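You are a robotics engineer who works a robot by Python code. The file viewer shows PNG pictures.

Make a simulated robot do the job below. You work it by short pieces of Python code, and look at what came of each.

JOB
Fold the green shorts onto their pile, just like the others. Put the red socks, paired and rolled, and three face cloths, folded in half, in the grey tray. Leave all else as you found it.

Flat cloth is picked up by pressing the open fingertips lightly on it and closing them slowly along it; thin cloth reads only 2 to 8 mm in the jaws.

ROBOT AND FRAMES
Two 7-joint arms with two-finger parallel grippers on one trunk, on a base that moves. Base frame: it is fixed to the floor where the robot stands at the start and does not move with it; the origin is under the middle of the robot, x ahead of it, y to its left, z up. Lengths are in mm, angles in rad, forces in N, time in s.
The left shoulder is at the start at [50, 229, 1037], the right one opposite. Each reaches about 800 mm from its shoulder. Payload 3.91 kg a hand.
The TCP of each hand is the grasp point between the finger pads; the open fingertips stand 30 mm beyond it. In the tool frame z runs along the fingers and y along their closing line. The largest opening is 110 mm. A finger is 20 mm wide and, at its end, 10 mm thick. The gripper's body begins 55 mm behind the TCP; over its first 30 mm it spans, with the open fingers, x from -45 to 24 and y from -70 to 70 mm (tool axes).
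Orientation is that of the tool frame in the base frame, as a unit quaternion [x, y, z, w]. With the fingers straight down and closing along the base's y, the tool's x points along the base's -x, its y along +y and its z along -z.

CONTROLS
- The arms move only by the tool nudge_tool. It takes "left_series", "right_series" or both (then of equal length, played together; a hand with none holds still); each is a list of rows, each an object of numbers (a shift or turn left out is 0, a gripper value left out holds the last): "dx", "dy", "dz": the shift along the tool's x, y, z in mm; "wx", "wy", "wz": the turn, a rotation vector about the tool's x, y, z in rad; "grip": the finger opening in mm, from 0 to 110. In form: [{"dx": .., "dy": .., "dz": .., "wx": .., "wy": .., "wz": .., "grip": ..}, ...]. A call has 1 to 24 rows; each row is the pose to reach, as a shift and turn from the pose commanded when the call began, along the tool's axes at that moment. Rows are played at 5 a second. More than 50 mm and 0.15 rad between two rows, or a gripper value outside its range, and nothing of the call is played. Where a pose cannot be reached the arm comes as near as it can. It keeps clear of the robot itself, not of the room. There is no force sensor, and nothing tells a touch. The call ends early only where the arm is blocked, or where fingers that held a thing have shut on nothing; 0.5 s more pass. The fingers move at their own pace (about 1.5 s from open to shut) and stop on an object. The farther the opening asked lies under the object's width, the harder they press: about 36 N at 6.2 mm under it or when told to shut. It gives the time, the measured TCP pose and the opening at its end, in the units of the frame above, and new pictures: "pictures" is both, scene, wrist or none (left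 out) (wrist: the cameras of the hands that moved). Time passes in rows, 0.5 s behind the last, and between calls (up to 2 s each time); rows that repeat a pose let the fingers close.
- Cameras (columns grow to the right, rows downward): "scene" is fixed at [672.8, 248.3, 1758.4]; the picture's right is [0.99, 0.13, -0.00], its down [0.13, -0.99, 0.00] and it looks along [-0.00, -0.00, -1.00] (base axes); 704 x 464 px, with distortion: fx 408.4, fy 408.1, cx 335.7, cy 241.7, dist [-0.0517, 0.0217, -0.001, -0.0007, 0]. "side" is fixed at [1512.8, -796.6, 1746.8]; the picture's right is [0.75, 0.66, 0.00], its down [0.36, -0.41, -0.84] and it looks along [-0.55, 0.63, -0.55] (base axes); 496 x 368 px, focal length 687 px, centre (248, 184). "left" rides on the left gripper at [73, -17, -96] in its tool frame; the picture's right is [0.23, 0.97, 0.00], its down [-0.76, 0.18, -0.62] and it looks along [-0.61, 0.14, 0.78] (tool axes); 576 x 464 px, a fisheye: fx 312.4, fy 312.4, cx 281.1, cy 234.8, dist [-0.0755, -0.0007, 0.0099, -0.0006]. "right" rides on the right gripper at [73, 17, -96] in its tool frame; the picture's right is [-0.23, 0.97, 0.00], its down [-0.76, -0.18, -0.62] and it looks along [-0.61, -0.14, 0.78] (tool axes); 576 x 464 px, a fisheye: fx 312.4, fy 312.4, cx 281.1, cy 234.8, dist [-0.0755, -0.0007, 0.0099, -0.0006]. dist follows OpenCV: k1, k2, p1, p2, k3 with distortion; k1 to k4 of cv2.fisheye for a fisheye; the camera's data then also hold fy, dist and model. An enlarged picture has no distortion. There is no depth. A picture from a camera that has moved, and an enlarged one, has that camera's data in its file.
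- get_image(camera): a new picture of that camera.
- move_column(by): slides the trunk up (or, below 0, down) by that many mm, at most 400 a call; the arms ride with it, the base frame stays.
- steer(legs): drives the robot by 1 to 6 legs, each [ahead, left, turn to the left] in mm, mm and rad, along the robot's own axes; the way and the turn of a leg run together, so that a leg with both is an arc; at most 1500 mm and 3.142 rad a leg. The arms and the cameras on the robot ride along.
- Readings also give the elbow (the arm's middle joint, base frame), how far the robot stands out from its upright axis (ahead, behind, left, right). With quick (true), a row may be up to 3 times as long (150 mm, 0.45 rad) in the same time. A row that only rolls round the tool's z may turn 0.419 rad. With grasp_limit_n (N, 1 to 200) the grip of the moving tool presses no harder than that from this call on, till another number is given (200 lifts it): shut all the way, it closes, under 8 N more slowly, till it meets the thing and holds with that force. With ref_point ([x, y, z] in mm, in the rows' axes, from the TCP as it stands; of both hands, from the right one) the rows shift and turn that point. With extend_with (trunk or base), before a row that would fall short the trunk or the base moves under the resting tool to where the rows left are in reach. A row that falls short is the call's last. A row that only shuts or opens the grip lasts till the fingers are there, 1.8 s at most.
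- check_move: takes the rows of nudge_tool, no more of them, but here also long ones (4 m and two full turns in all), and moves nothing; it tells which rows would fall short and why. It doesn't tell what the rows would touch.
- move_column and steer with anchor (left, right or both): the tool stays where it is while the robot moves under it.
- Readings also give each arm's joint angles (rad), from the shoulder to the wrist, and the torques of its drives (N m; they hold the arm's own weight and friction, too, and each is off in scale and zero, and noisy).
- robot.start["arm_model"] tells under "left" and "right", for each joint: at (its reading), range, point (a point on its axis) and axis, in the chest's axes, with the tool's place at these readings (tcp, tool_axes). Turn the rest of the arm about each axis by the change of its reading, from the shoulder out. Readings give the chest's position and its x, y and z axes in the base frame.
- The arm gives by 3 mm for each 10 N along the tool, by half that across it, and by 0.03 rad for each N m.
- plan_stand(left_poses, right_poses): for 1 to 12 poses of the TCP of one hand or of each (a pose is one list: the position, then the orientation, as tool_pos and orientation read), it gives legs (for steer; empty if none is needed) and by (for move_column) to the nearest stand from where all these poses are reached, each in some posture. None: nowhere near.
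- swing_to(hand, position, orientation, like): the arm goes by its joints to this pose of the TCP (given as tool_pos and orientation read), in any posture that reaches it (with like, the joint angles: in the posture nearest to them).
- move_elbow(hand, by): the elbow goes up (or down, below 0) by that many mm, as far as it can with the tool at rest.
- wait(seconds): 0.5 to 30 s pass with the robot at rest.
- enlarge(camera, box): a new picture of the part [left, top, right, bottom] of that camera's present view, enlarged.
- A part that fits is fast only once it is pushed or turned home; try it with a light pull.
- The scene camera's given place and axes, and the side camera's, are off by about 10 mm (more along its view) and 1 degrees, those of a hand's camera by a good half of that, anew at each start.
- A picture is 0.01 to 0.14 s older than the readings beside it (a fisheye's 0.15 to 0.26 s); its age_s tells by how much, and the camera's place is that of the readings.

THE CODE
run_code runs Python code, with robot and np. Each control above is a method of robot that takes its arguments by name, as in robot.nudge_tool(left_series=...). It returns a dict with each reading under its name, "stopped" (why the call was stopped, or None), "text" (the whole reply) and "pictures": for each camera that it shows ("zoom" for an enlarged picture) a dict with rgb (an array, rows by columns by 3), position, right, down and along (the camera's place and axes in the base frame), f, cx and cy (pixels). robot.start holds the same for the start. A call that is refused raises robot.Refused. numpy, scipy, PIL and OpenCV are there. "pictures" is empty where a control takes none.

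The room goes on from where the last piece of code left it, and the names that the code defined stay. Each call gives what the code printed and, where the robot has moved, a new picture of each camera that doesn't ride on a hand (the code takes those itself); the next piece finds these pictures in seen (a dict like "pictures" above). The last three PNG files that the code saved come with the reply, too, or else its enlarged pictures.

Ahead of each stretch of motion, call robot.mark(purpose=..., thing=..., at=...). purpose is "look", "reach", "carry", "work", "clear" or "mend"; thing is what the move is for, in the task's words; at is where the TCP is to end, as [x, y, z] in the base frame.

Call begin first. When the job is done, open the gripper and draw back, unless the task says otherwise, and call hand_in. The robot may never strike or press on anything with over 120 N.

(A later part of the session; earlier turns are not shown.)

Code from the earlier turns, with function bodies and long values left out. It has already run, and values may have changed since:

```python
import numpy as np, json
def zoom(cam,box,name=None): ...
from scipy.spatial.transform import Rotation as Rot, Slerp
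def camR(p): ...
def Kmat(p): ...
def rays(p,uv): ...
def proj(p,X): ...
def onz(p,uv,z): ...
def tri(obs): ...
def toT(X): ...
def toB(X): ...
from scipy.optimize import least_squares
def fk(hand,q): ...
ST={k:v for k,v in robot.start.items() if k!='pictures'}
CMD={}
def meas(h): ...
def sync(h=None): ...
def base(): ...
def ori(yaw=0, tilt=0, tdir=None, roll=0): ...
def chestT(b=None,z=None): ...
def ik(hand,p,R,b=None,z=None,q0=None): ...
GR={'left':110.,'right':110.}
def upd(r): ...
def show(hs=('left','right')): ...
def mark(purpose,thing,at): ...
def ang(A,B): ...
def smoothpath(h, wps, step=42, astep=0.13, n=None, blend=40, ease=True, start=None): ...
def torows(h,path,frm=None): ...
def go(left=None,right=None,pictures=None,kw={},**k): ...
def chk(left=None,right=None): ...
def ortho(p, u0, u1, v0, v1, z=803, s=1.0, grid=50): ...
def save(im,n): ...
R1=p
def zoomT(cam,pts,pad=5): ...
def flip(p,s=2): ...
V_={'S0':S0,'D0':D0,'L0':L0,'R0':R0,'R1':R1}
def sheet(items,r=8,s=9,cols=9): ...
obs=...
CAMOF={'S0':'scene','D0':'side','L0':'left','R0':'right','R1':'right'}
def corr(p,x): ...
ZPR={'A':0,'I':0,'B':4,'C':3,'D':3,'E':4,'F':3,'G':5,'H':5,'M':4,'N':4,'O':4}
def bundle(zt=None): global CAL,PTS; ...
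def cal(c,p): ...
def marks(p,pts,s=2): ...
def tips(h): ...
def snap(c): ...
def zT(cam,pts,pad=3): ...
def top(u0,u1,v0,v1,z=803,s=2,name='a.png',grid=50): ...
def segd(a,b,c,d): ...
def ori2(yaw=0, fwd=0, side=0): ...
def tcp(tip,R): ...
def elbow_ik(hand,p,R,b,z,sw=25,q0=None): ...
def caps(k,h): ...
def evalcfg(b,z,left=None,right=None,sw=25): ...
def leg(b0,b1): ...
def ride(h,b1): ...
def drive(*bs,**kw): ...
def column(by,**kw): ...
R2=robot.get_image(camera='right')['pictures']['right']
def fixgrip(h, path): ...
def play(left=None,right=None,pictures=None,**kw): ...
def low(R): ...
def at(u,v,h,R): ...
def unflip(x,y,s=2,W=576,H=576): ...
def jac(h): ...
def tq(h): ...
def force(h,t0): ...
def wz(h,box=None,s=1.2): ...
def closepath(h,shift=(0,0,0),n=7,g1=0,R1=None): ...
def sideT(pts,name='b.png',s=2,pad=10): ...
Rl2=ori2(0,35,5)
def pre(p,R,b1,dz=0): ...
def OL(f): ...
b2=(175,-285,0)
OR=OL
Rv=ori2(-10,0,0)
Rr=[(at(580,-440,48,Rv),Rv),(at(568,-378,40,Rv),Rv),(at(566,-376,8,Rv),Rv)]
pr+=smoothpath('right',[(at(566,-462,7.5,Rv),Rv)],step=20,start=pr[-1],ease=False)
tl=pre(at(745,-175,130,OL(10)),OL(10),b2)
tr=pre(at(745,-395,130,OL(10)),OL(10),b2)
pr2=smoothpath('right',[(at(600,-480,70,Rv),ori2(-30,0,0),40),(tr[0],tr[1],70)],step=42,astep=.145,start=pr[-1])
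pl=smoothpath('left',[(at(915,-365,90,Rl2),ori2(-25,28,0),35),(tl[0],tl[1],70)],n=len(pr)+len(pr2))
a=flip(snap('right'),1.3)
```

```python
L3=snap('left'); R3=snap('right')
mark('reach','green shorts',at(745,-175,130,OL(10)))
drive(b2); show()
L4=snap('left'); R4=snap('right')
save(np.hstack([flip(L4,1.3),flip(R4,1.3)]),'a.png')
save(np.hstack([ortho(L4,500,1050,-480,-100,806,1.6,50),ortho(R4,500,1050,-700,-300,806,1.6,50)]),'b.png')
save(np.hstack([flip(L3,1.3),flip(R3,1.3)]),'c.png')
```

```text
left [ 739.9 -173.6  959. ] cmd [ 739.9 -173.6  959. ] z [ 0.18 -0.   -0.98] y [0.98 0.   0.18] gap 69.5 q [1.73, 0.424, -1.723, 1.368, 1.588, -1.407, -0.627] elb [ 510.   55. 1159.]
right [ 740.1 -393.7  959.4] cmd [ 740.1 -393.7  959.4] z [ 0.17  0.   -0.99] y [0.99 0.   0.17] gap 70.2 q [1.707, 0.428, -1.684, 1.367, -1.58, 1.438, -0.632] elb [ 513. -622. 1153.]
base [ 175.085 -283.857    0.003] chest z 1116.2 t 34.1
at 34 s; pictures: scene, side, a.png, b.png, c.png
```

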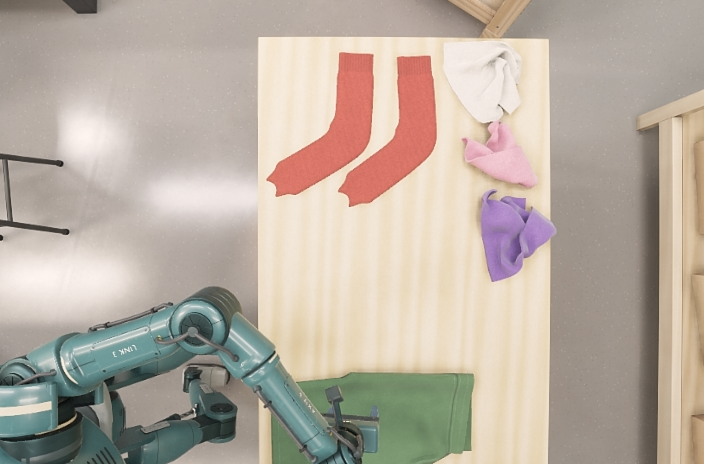

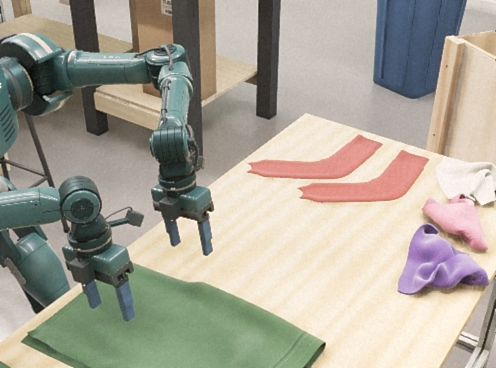

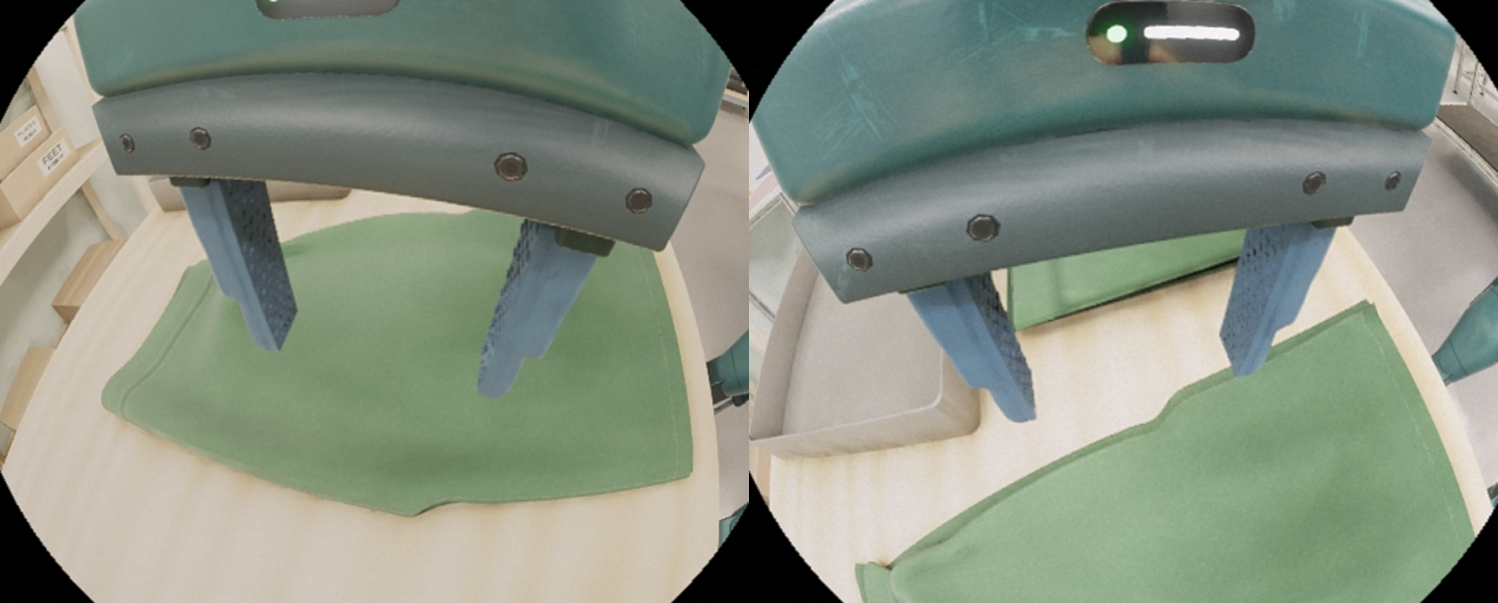

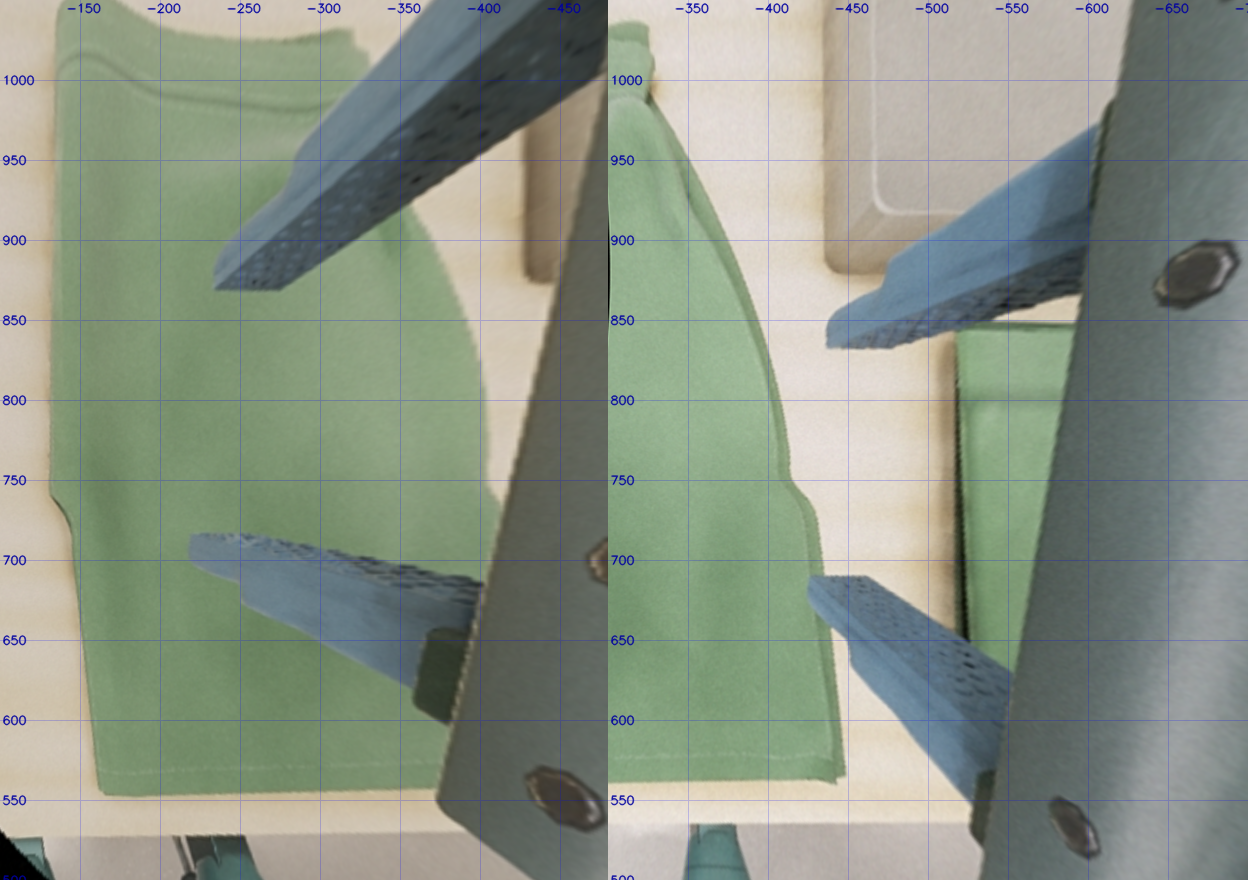

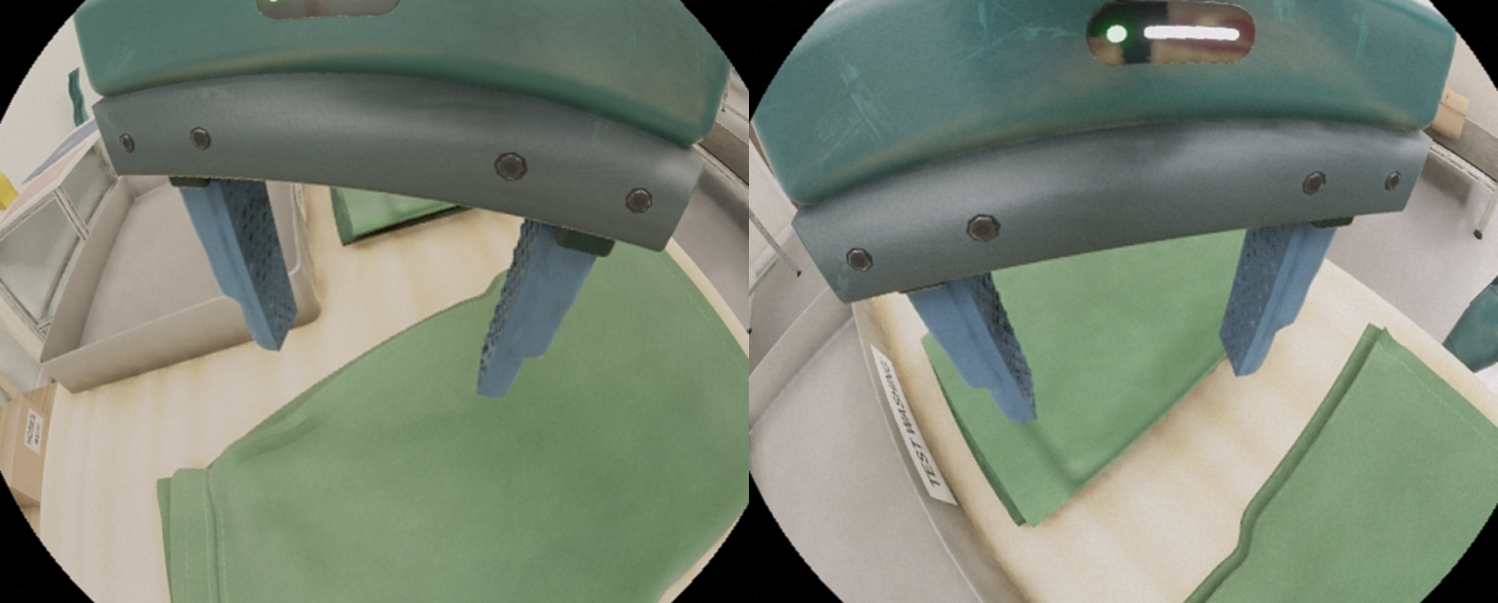

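```python
tp=np.vstack([tips('left'),tips('right')])
p=zT('side',tp,12); save(marks(p,tp,2),'a.png')
p=zT('scene',np.vstack([tips('left'),[[600,-100,1100],[850,-300,1100]]]),12); save(marks(p,tp,2),'b.png')
save(np.hstack([marks(L4,tips('left'),1.3),marks(R4,tips('right'),1.3)]),'c.png')
```

```text
at 34 s; pictures: a.png, b.png, c.png
```

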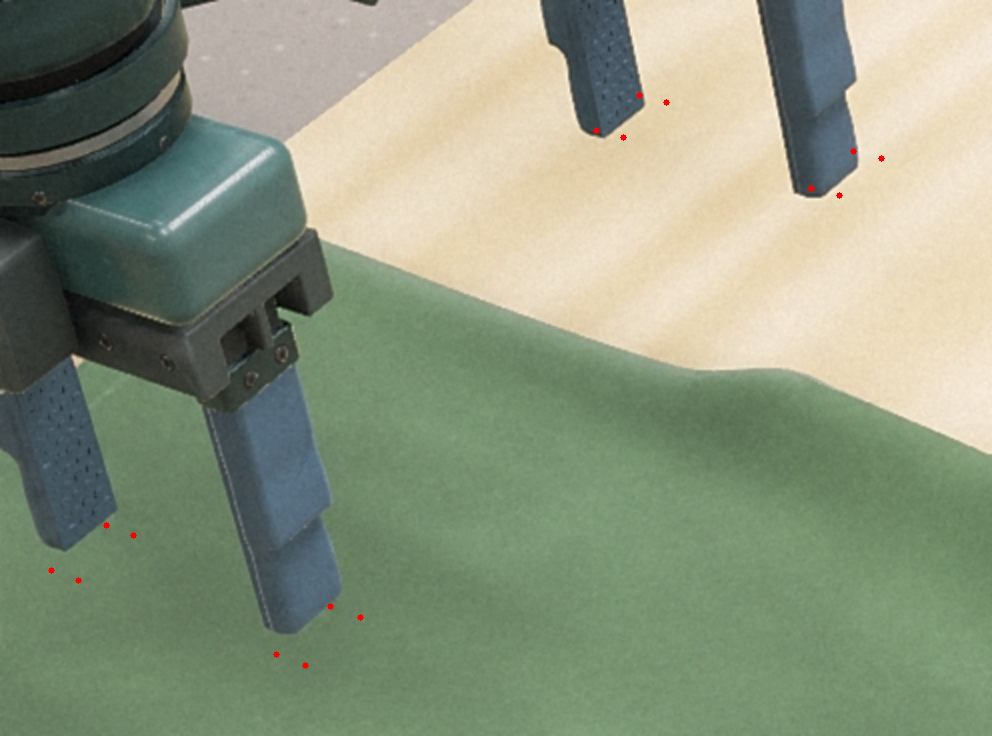

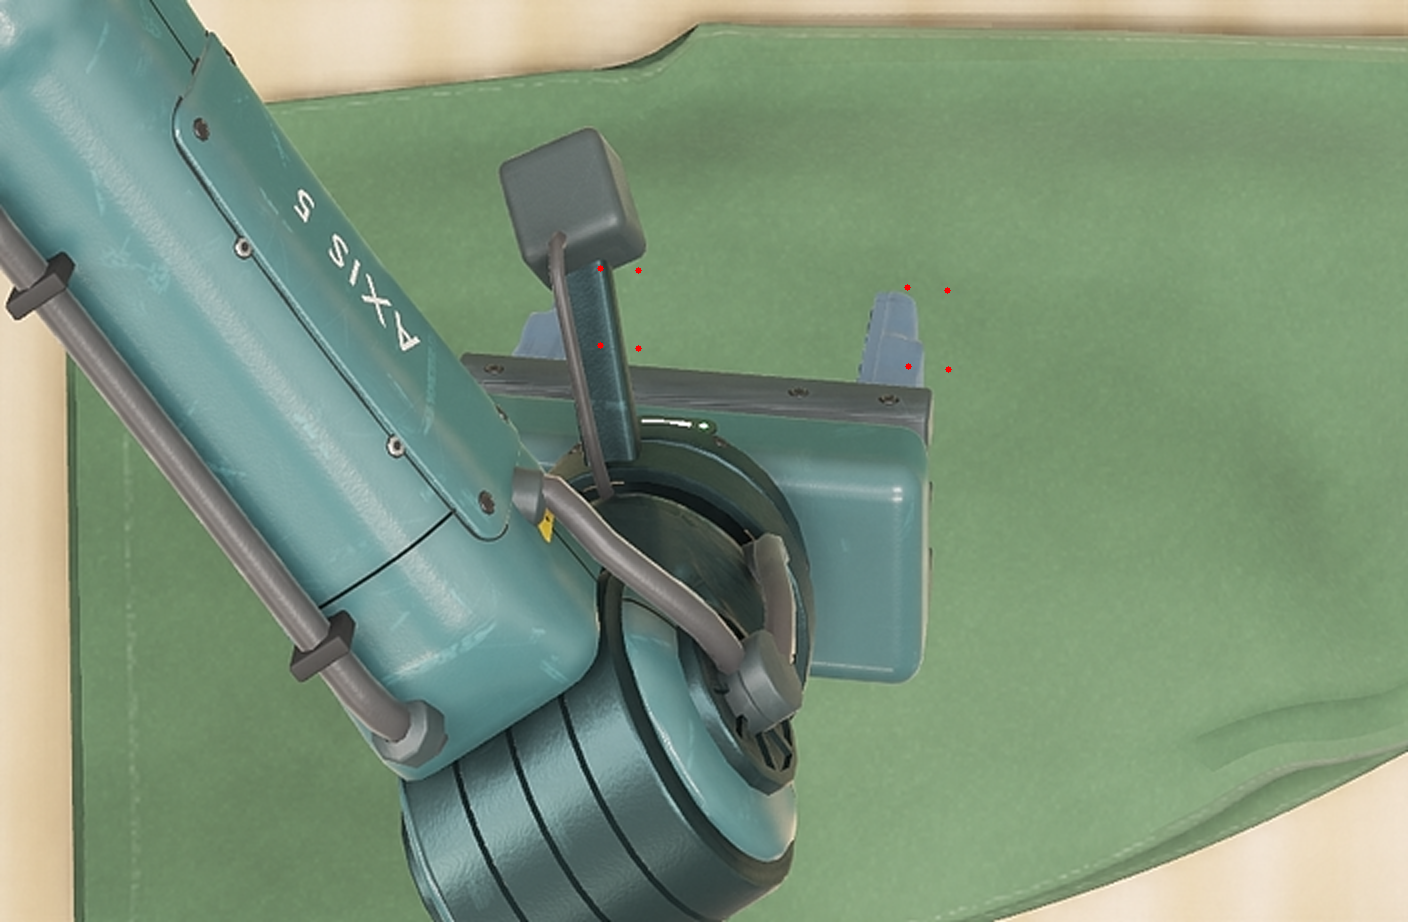

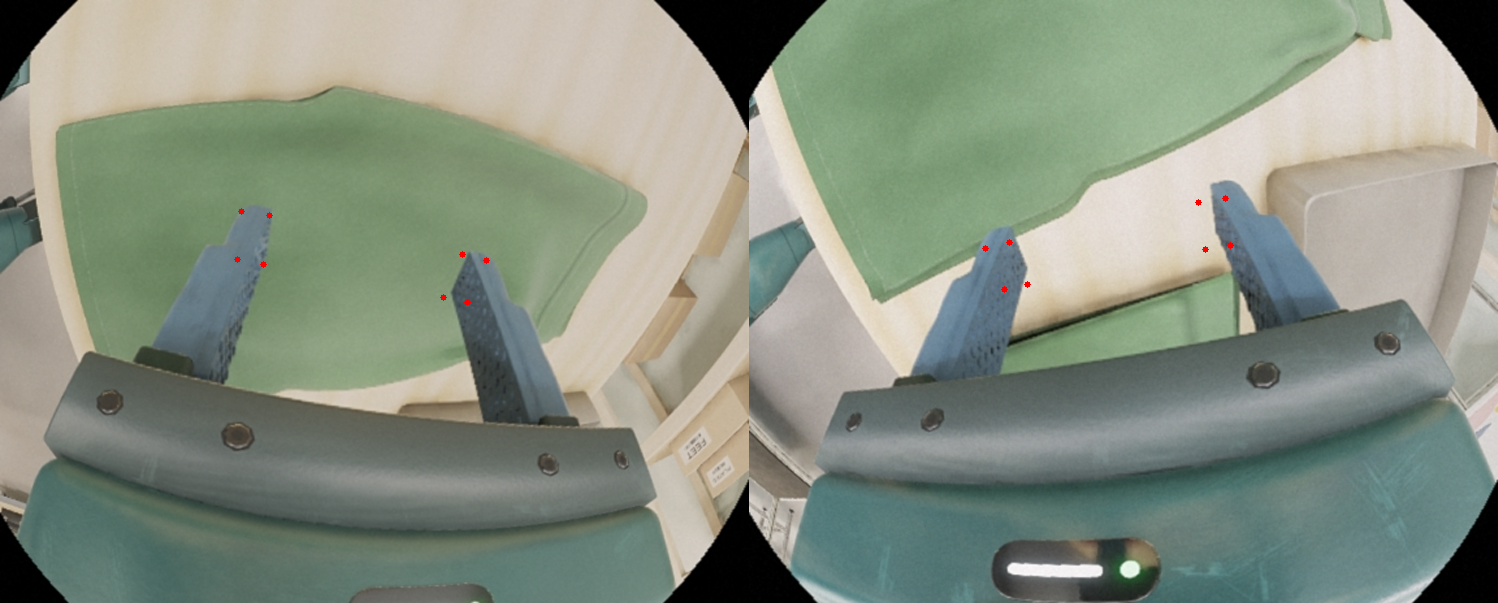

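```python
def h2(x,y,s=2): return ((x+.5)/s-.5,(y+.5)/s-.5)
def tipB(st,h,x,sg):
    R=Rot.from_quat(st[h+'_orientation']).as_matrix(); return np.array(st[h+'_tool_pos'])+R@np.array([x,sg*(st[h+'_finger_gap']/2+.8),30])
FT=[('L0','left',10,-1,h2(332,307)),('L0','left',-10,-1,h2(329,376)),('L0','left',10,1,h2(795,407)),('L0','left',-10,1,h2(764,470)),
    ('R0','right',10,-1,h2(329,369)),('R0','right',-10,-1,h2(357,430)),('R0','right',10,1,h2(791,271)),('R0','right',-10,1,h2(794,336))]
FT=[(v,h,tipB(robot.start,h,x*.95,sg),np.array(uv)) for v,h,x,sg,uv in FT]
import inspect
def bundle():
    global CAL,PTS
    cams=['scene','side','left','right']; hv=[v for v in V_ if CAMOF[v] in('left','right')]; names=list(obs)
    X0=np.array([tri([(V_[c],uv) for c,uv in obs[k].items()])[0] for k in names])
    def un(x):
        C={c:x[6*i:6*i+6] for i,c in enumerate(cams)}; E={v:x[24+6*i:30+6*i] for i,v in enumerate(hv)}
        return C,E,x[24+6*len(hv):-1].reshape(-1,3),x[-1]
    def f(x):
        C,E,X,zt_=un(x); W={v:corr(V_[v],C[CAMOF[v]]+E.get(v,0)) for v in V_}; r=[]
        for k,Xk in zip(names,X):
            for c,uv in obs[k].items(): r+=list((proj(W[c],Xk)[0]-uv)/.5)
            if k in ZPR: r.append((Xk[2]-zt_-ZPR[k])/(.5 if ZPR[k]==0 else 2))
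            if k in 'JK': r.append((Xk[2]-8)/6)
        for v,h,Xk,uv in FT: r+=list((proj(corr(V_[v],C[h]),Xk)[0]-uv)/1.)
        for c in cams: r+=list(C[c]/(np.array([7,7,12,.011,.011,.011])*(1 if c in cams[:2] else .55)))
        for v in hv: r+=list(E[v]/np.array([2.5,2.5,2.5,.004,.004,.004]))
        r.append((zt_-800)/1.); r+=list(W['S0']['along'][:2]/.001)
        return np.array(r)
    s=least_squares(f,np.r_[np.zeros(24+6*len(hv)),X0.ravel(),800],loss='soft_l1',x_scale='jac')
    C,E,X,z=un(s.x); CAL=C; PTS=dict(zip(names,toT(X)))
    print('cost',s.cost,'table z',z); [print(c,C[c][:3],np.degrees(C[c][3:])) for c in C]; print({k:v.round(1).tolist() for k,v in PTS.items()})
    print([(proj(corr(V_[v],C[h]),Xk)[0]-uv).round(1).tolist() for v,h,Xk,uv in FT]); print({v:(E[v][:3].round(1),np.degrees(E[v][3:]).round(2)) for v in E})
bundle()
L4=snap('left'); R4=snap('right')
save(np.hstack([ortho(L4,500,1050,-480,-100,803,1.6,50),ortho(R4,500,1050,-700,-300,803,1.6,50)]),'b.png')
top(500,1050,-370,-100,806,2.2,'c.png');
```

```text
cost 26.56904868679132 table z 799.6570805544508
scene [ 4.705  2.086 -0.345] [0.203 0.189 0.59 ]
side [ 0.673  0.023 -4.134] [-0.062  0.449  0.153]
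left [-1.764 -1.128  3.546] [ 0.18   0.522 -0.3  ]
right [-1.433  8.031  3.64 ] [-0.118  0.677  0.184]
{'A': [517.8, 653.0, 799.6], 'B': [548.4, 171.4, 807.3], 'C': [548.6, -109.3, 803.2], 'D': [548.1, -177.3, 803.2], 'E': [548.2, -458.7, 808.0], 'F': [736.7, -143.4, 802.2], 'G': [1024.2, 49.0, 810.5], 'H': [964.0, -143.5, 801.7], 'I': [519.7, -856.9, 799.7], 'J': [552.9, -830.8, 9.2], 'K': [554.2, 622.1, 7.6], 'M': [538.8, 311.4, 803.3], 'N': [562.2, 272.4, 802.8], 'O': [734.0, 247.4, 802.8]}
[[0.2, 0.3], [-0.3, 1.5], [-0.1, -0.4], [0.4, -2.3], [-0.1, -0.4], [0.2, -0.3], [-0.5, -0.1], [0.1, 3.2]]
{'L0': (array([-2.6,  0.6, -0.1]), array([0.02, 0.07, 0.2 ])), 'R0': (array([ 0. , -0.7, -2.3]), array([ 0.11, -0.  ,  0.03])), 'R1': (array([ 1.7, -0.1, -0.8]), array([-0.1 ,  0.39, -0.09]))}
at 34 s; pictures: b.png, c.png
```

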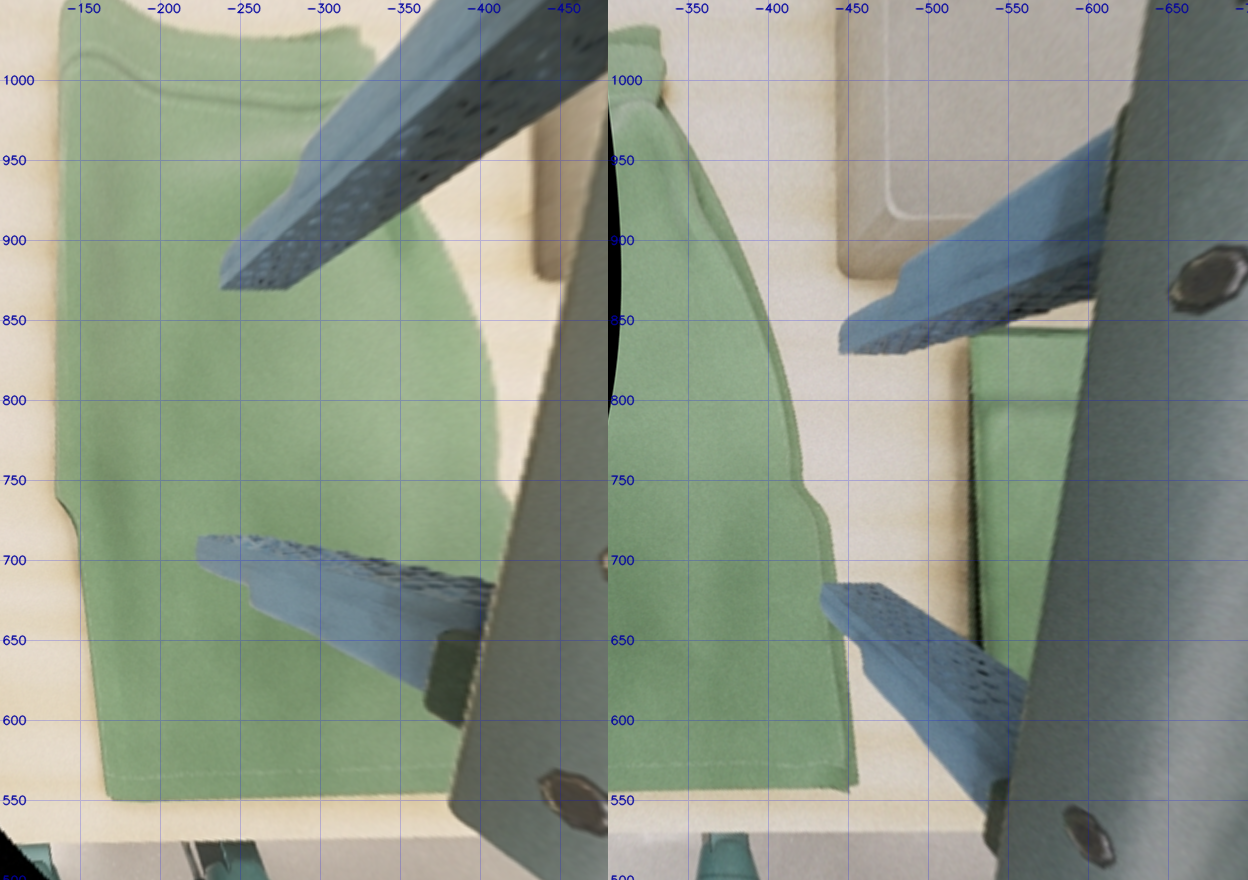

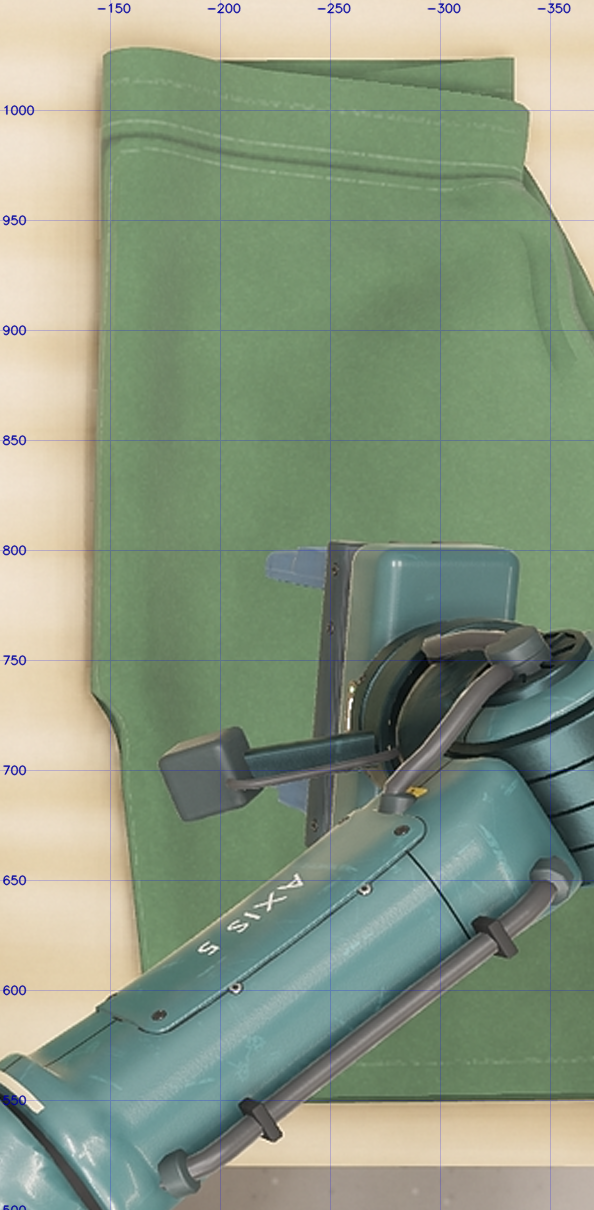

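```python
T0={h:tq(h) for h in GR}
R_=OL(0)
L=[(at(757,-168,35,R_),R_),(at(757,-168,2.5,R_),R_)]; Rr=[(at(761,-393,35,R_),R_),(at(761,-393,2,R_),R_)]
mark('reach','green shorts',L[-1][0])
def descend(h,wps,last=12,step=32,n=None,**k):
    # fast to just above the goal, slow for the last bit
    g=wps[-1]; up=(np.array(g[0])+[0,0,last],)+tuple(g[1:])
    a=smoothpath(h,list(wps[:-1])+[up],step=step,n=n,**k)
    return a+[(np.array(g[0])+[0,0,last*.4],a[-1][1],a[-1][2]),(np.array(g[0]),a[-1][1],a[-1][2])]
play(left=descend('left',L,n=5),right=descend('right',Rr,n=5)); show()
for h in GR: print(h,force(h,T0[h]))
save(np.hstack([wz('left'),wz('right')]),'a.png')
```

```text
left [ 756.7 -167.9  835.9] cmd [ 757. -168.  832.] z [ 0.  0. -1.] y [ 1. -0.  0.] gap 69.5 q [1.506, 0.279, -1.773, 1.016, 1.63, -1.351, -0.84] elb [ 525.   13. 1090.]
right [ 760.7 -393.4  833.3] cmd [ 761.  -393.   831.5] z [ 0. -0. -1.] y [1. 0. 0.] gap 70.2 q [1.475, 0.26, -1.723, 0.976, -1.55, 1.372, -0.852] elb [ 527. -573. 1081.]
base [ 175.144 -283.36     0.003] chest z 1113.3 t 35.8
left [ 1.4 -0.8  4.7]
right [3.6 1.1 0.3]
at 36 s; pictures: scene, side, a.png
```

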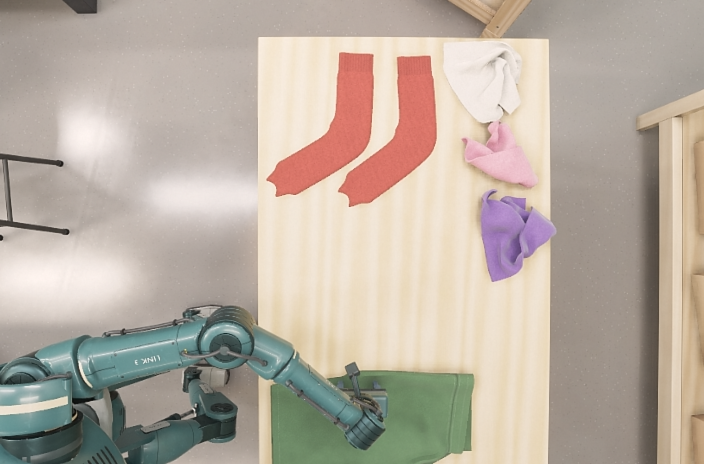

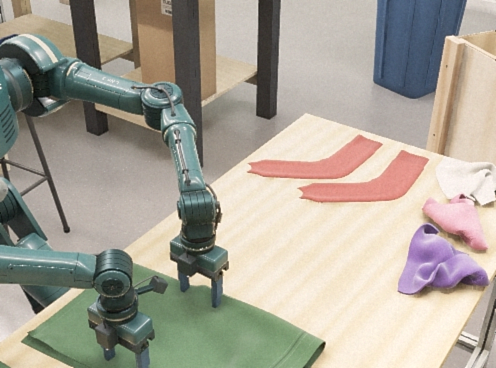

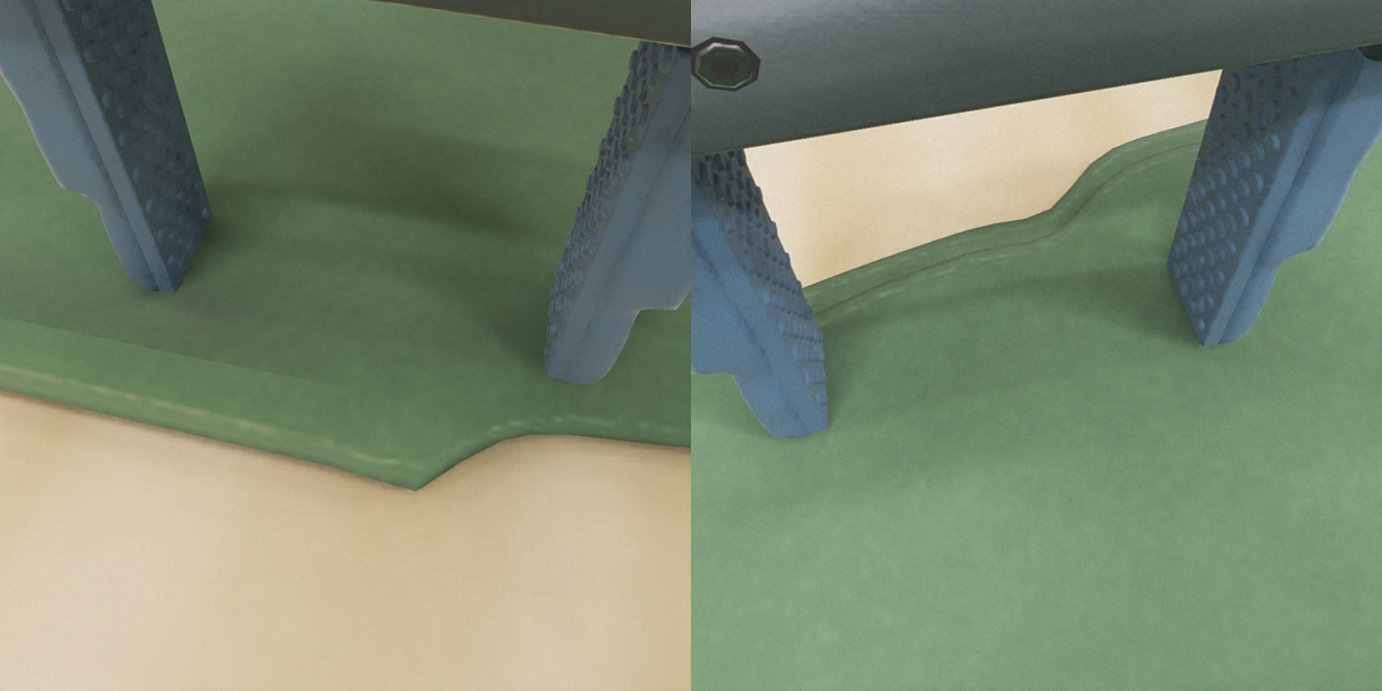

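```python
mark('reach','green shorts',CMD['right'][0]+[0,0,-2.5])
pr=[(p+[0,0,-2.5],R,g) for p,R,g in closepath('right',n=8)]; pr=[(pr[0][0],pr[0][1],None)]+pr
pl=closepath('left',n=8); pl=[(pl[0][0],pl[0][1],None)]+pl
play(left=pl,right=pr); show()
save(np.hstack([wz('left'),wz('right')]),'a.png')
sideT([(700,-380,800),(700,-430,800),(800,-380,850)],'c.png');
```

```text
left [ 756.9 -168.5  838.1] cmd [ 757. -168.  832.] z [ 0.01  0.   -1.  ] y [ 1.   -0.01  0.01] gap 8.0 q [1.506, 0.281, -1.765, 1.018, 1.627, -1.353, -0.841] elb [ 525.   14. 1090.]
right [ 760.4 -392.3  832.8] cmd [ 761. -393.  829.] z [ 0. -0. -1.] y [ 1. -0.  0.] gap 8.0 q [1.473, 0.257, -1.723, 0.972, -1.552, 1.372, -0.846] elb [ 527. -572. 1081.]
base [ 175.144 -283.36     0.003] chest z 1113.2 t 40.4
at 40 s; pictures: scene, side, a.png, c.png
```

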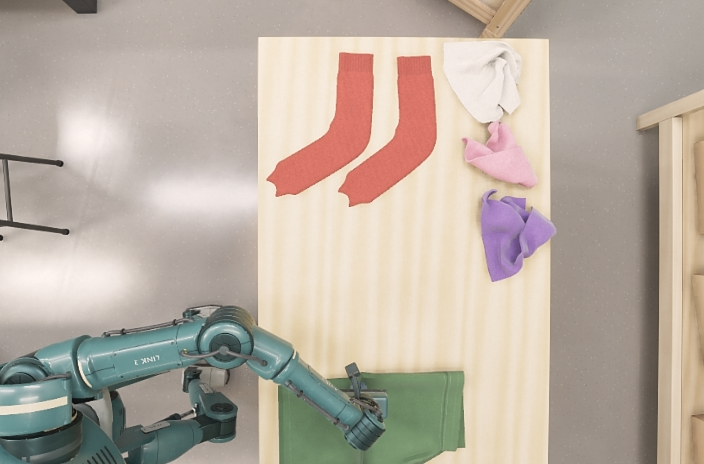

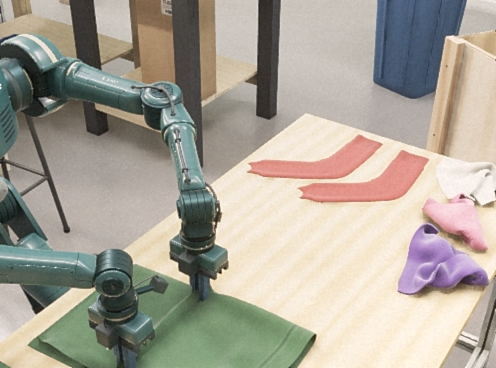

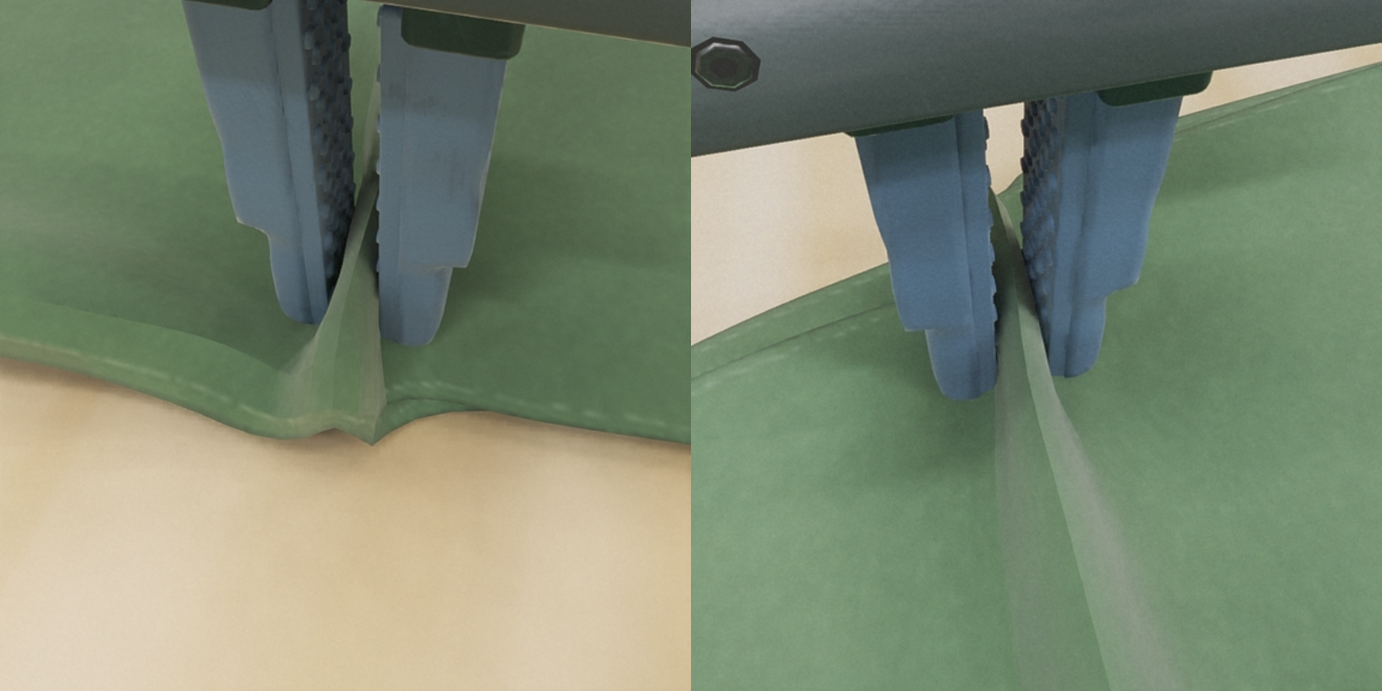

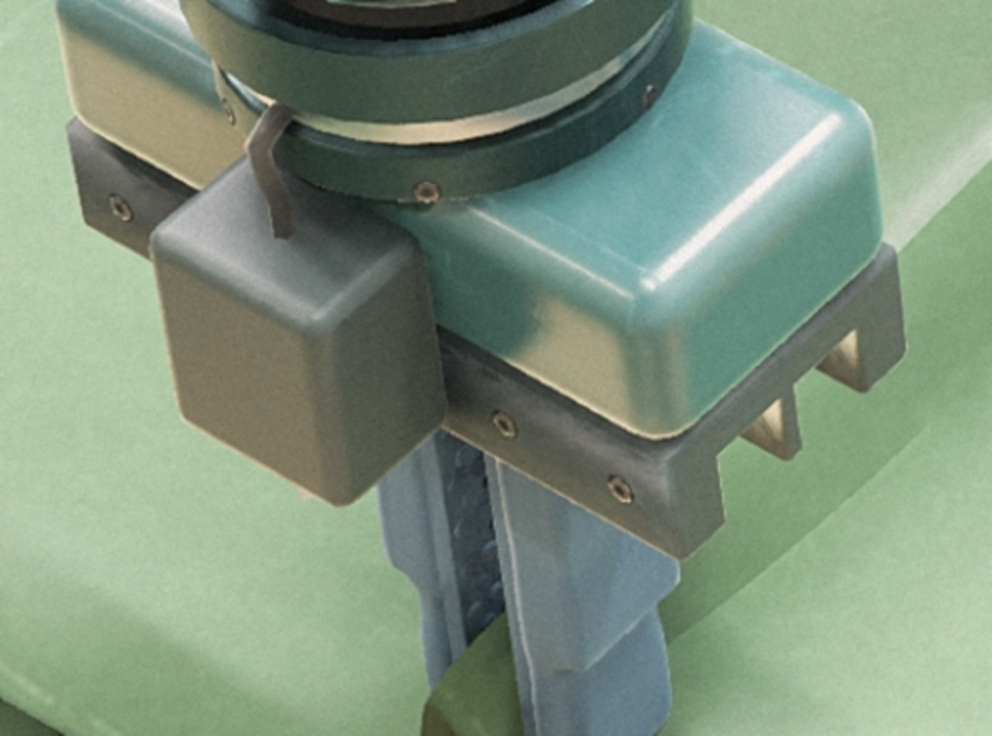

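```python
L=[(at(757,-168,120,OL(5)),OL(5)),(at(770,-168,335,OL(30)),OL(30))]; Rr=[(at(759,-393,118,OL(5)),OL(5)),(at(770,-393,333,OL(30)),OL(30))]
mark('carry','green shorts',L[-1][0])
go(left=L,right=Rr,step=28); show()
save(np.hstack([flip(snap('left'),1.3),flip(snap('right'),1.3)]),'a.png')
sideT([(700,-130,800),(700,-430,800),(800,-130,1150),(800,-430,1150)],'c.png');
```

```text
left [ 755.2 -167.9 1160. ] cmd [ 755.  -168.  1160.5] z [ 0.5  -0.   -0.86] y [ 0.86 -0.    0.5 ] gap 7.0 q [2.042, 0.445, -1.611, 1.377, 1.536, -1.497, -0.639] elb [ 481.   62. 1246.]
right [ 754.5 -392.4 1158.7] cmd [ 755.  -393.  1158.5] z [ 0.5  -0.   -0.87] y [ 0.87 -0.    0.5 ] gap 7.5 q [2.019, 0.431, -1.576, 1.374, -1.632, 1.524, -0.625] elb [ 486. -623. 1242.]
base [ 175.144 -283.36     0.003] chest z 1116.1 t 43.7
at 45 s; pictures: scene, side, a.png, c.png
```

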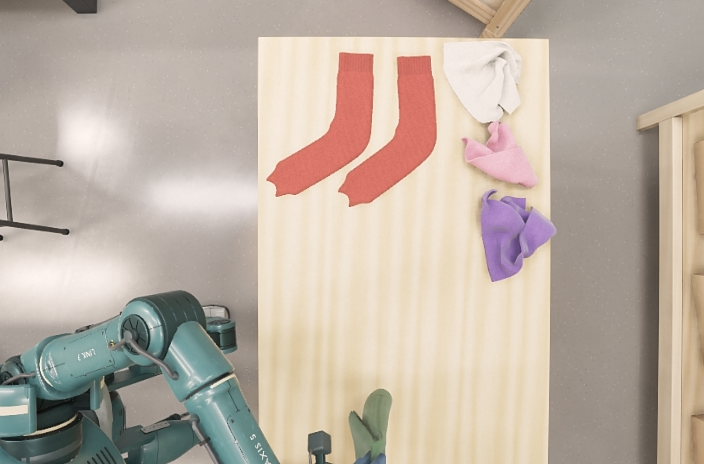

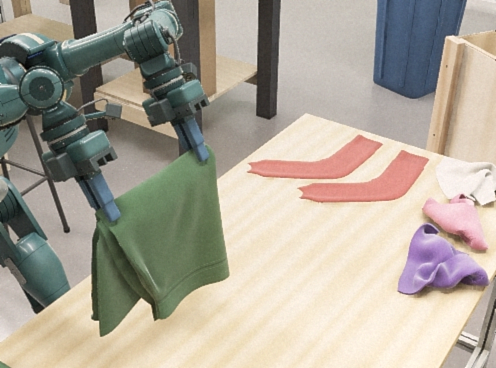

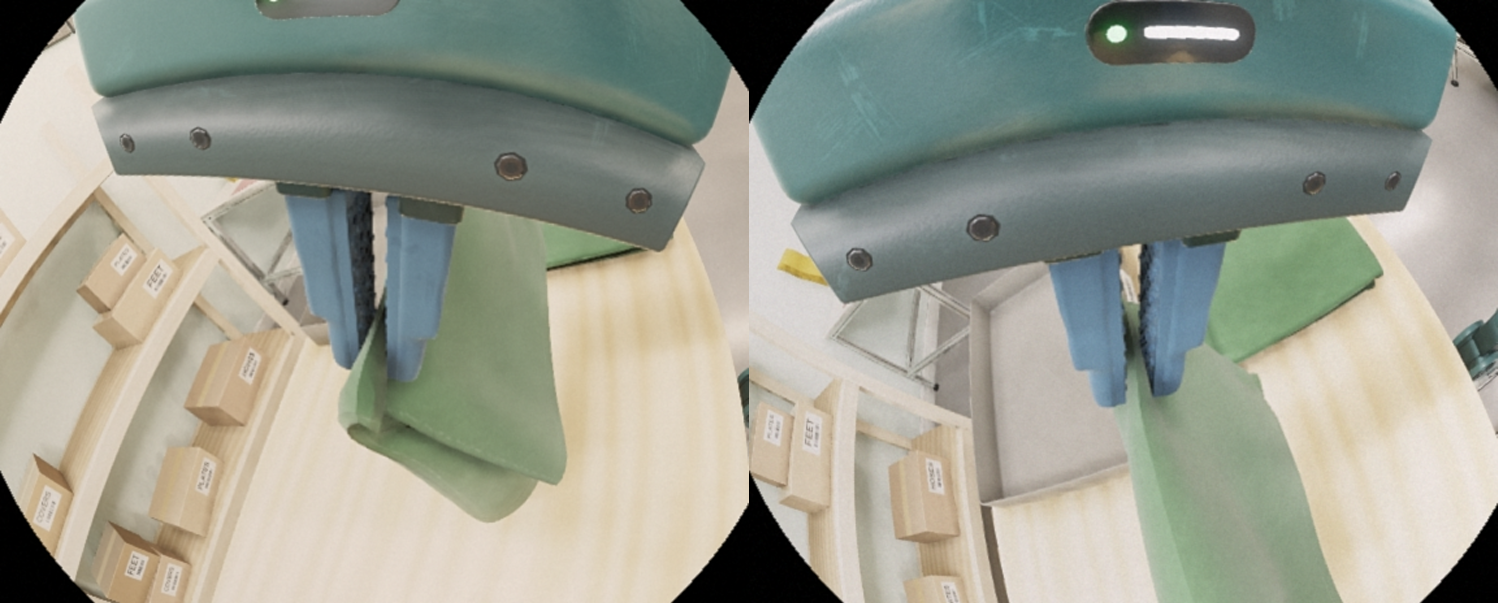

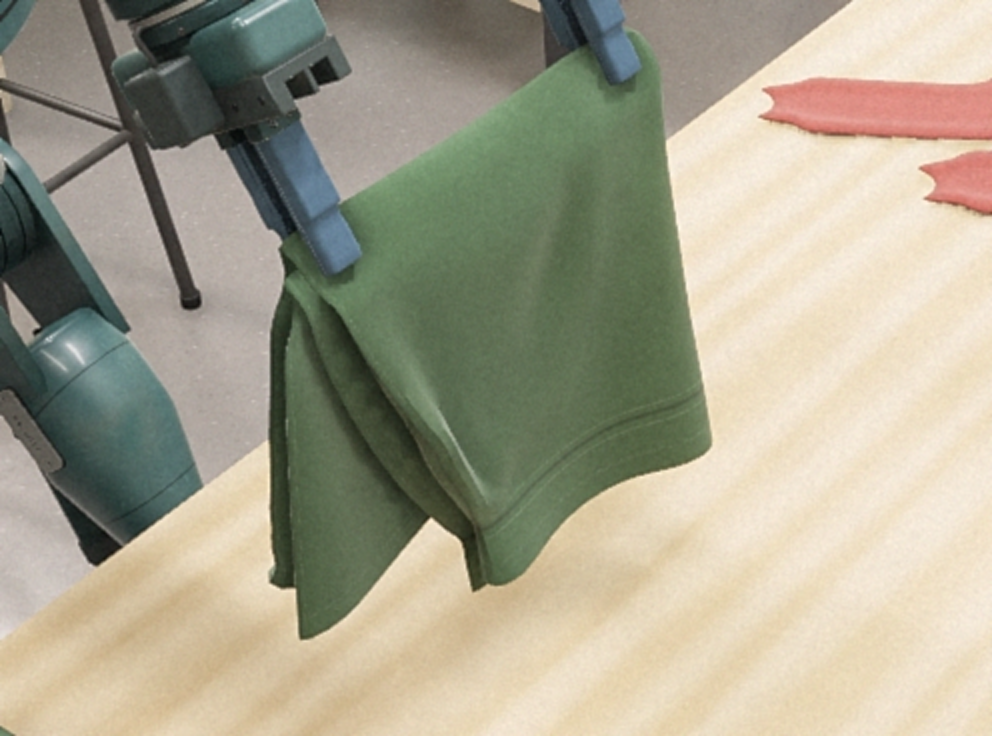

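```python
ims=[ortho(p,-700,900,-1800,-200,0,.4,200) for p in (cal('right',R1),cal('right',R2),R3,snap('right'))]
save(np.vstack([np.hstack(ims[:2]),np.hstack(ims[2:])]),'a.png')
print(ST['stands out'])
```

```text
[610.0, 300.0, 410.0, 400.0]
at 47 s; pictures: a.png
```

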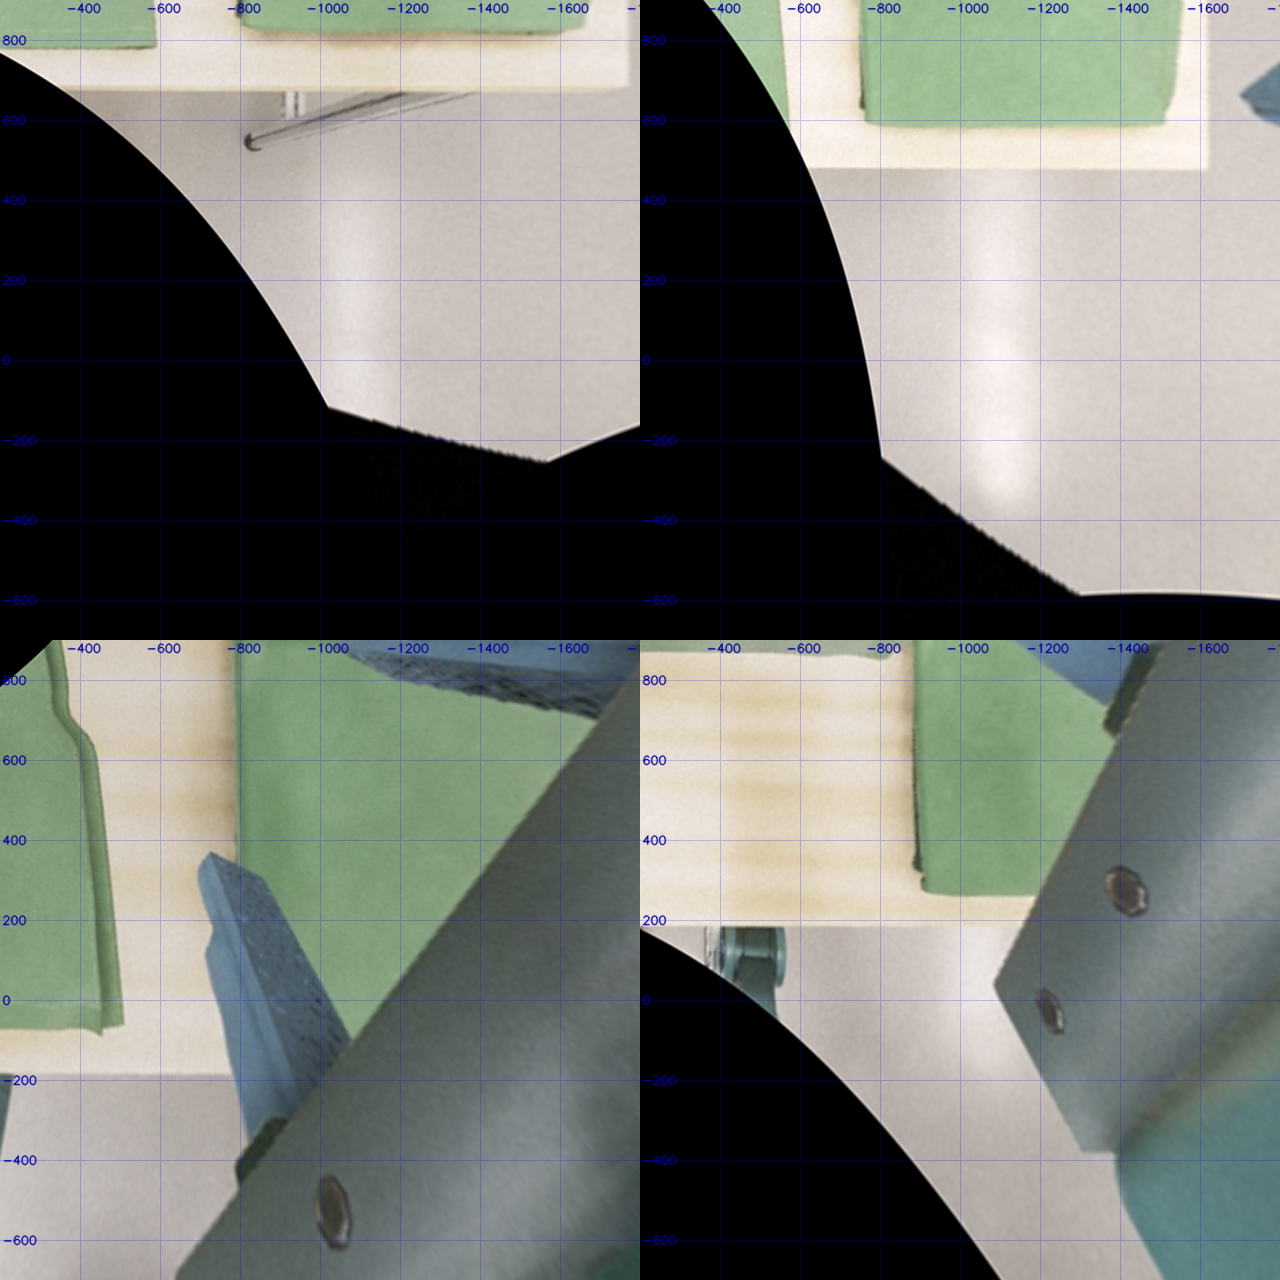

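```python
R5=snap('right'); L5=snap('left')
b3=(150,-664,0)
mark('carry','green shorts',ride('left',b3)); drive(b3); show()
L6=snap('left'); R6=snap('right')
save(np.hstack([flip(L6,1.3),flip(R6,1.3)]),'a.png')
save(np.hstack([ortho(L6,480,1000,-880,-420,822,1.6,50),ortho(R6,480,1000,-900,-440,822,1.6,50)]),'b.png')
```

```text
left [ 729.  -548.9 1159.9] cmd [ 729.  -548.9 1159.9] z [ 0.5  -0.01 -0.87] y [ 0.87 -0.01  0.5 ] gap 7.0 q [2.042, 0.445, -1.609, 1.381, 1.536, -1.497, -0.637] elb [ 455. -318. 1246.]
right [ 728.  -773.6 1157.9] cmd [ 728.  -773.6 1157.9] z [ 0.5  -0.   -0.87] y [ 0.87 -0.    0.5 ] gap 7.5 q [2.018, 0.431, -1.578, 1.374, -1.632, 1.524, -0.625] elb [  458. -1004.  1242.]
base [ 144.291 -659.052   -0.001] chest z 1116.2 t 51.9
at 52 s; pictures: scene, side, a.png, b.png
```

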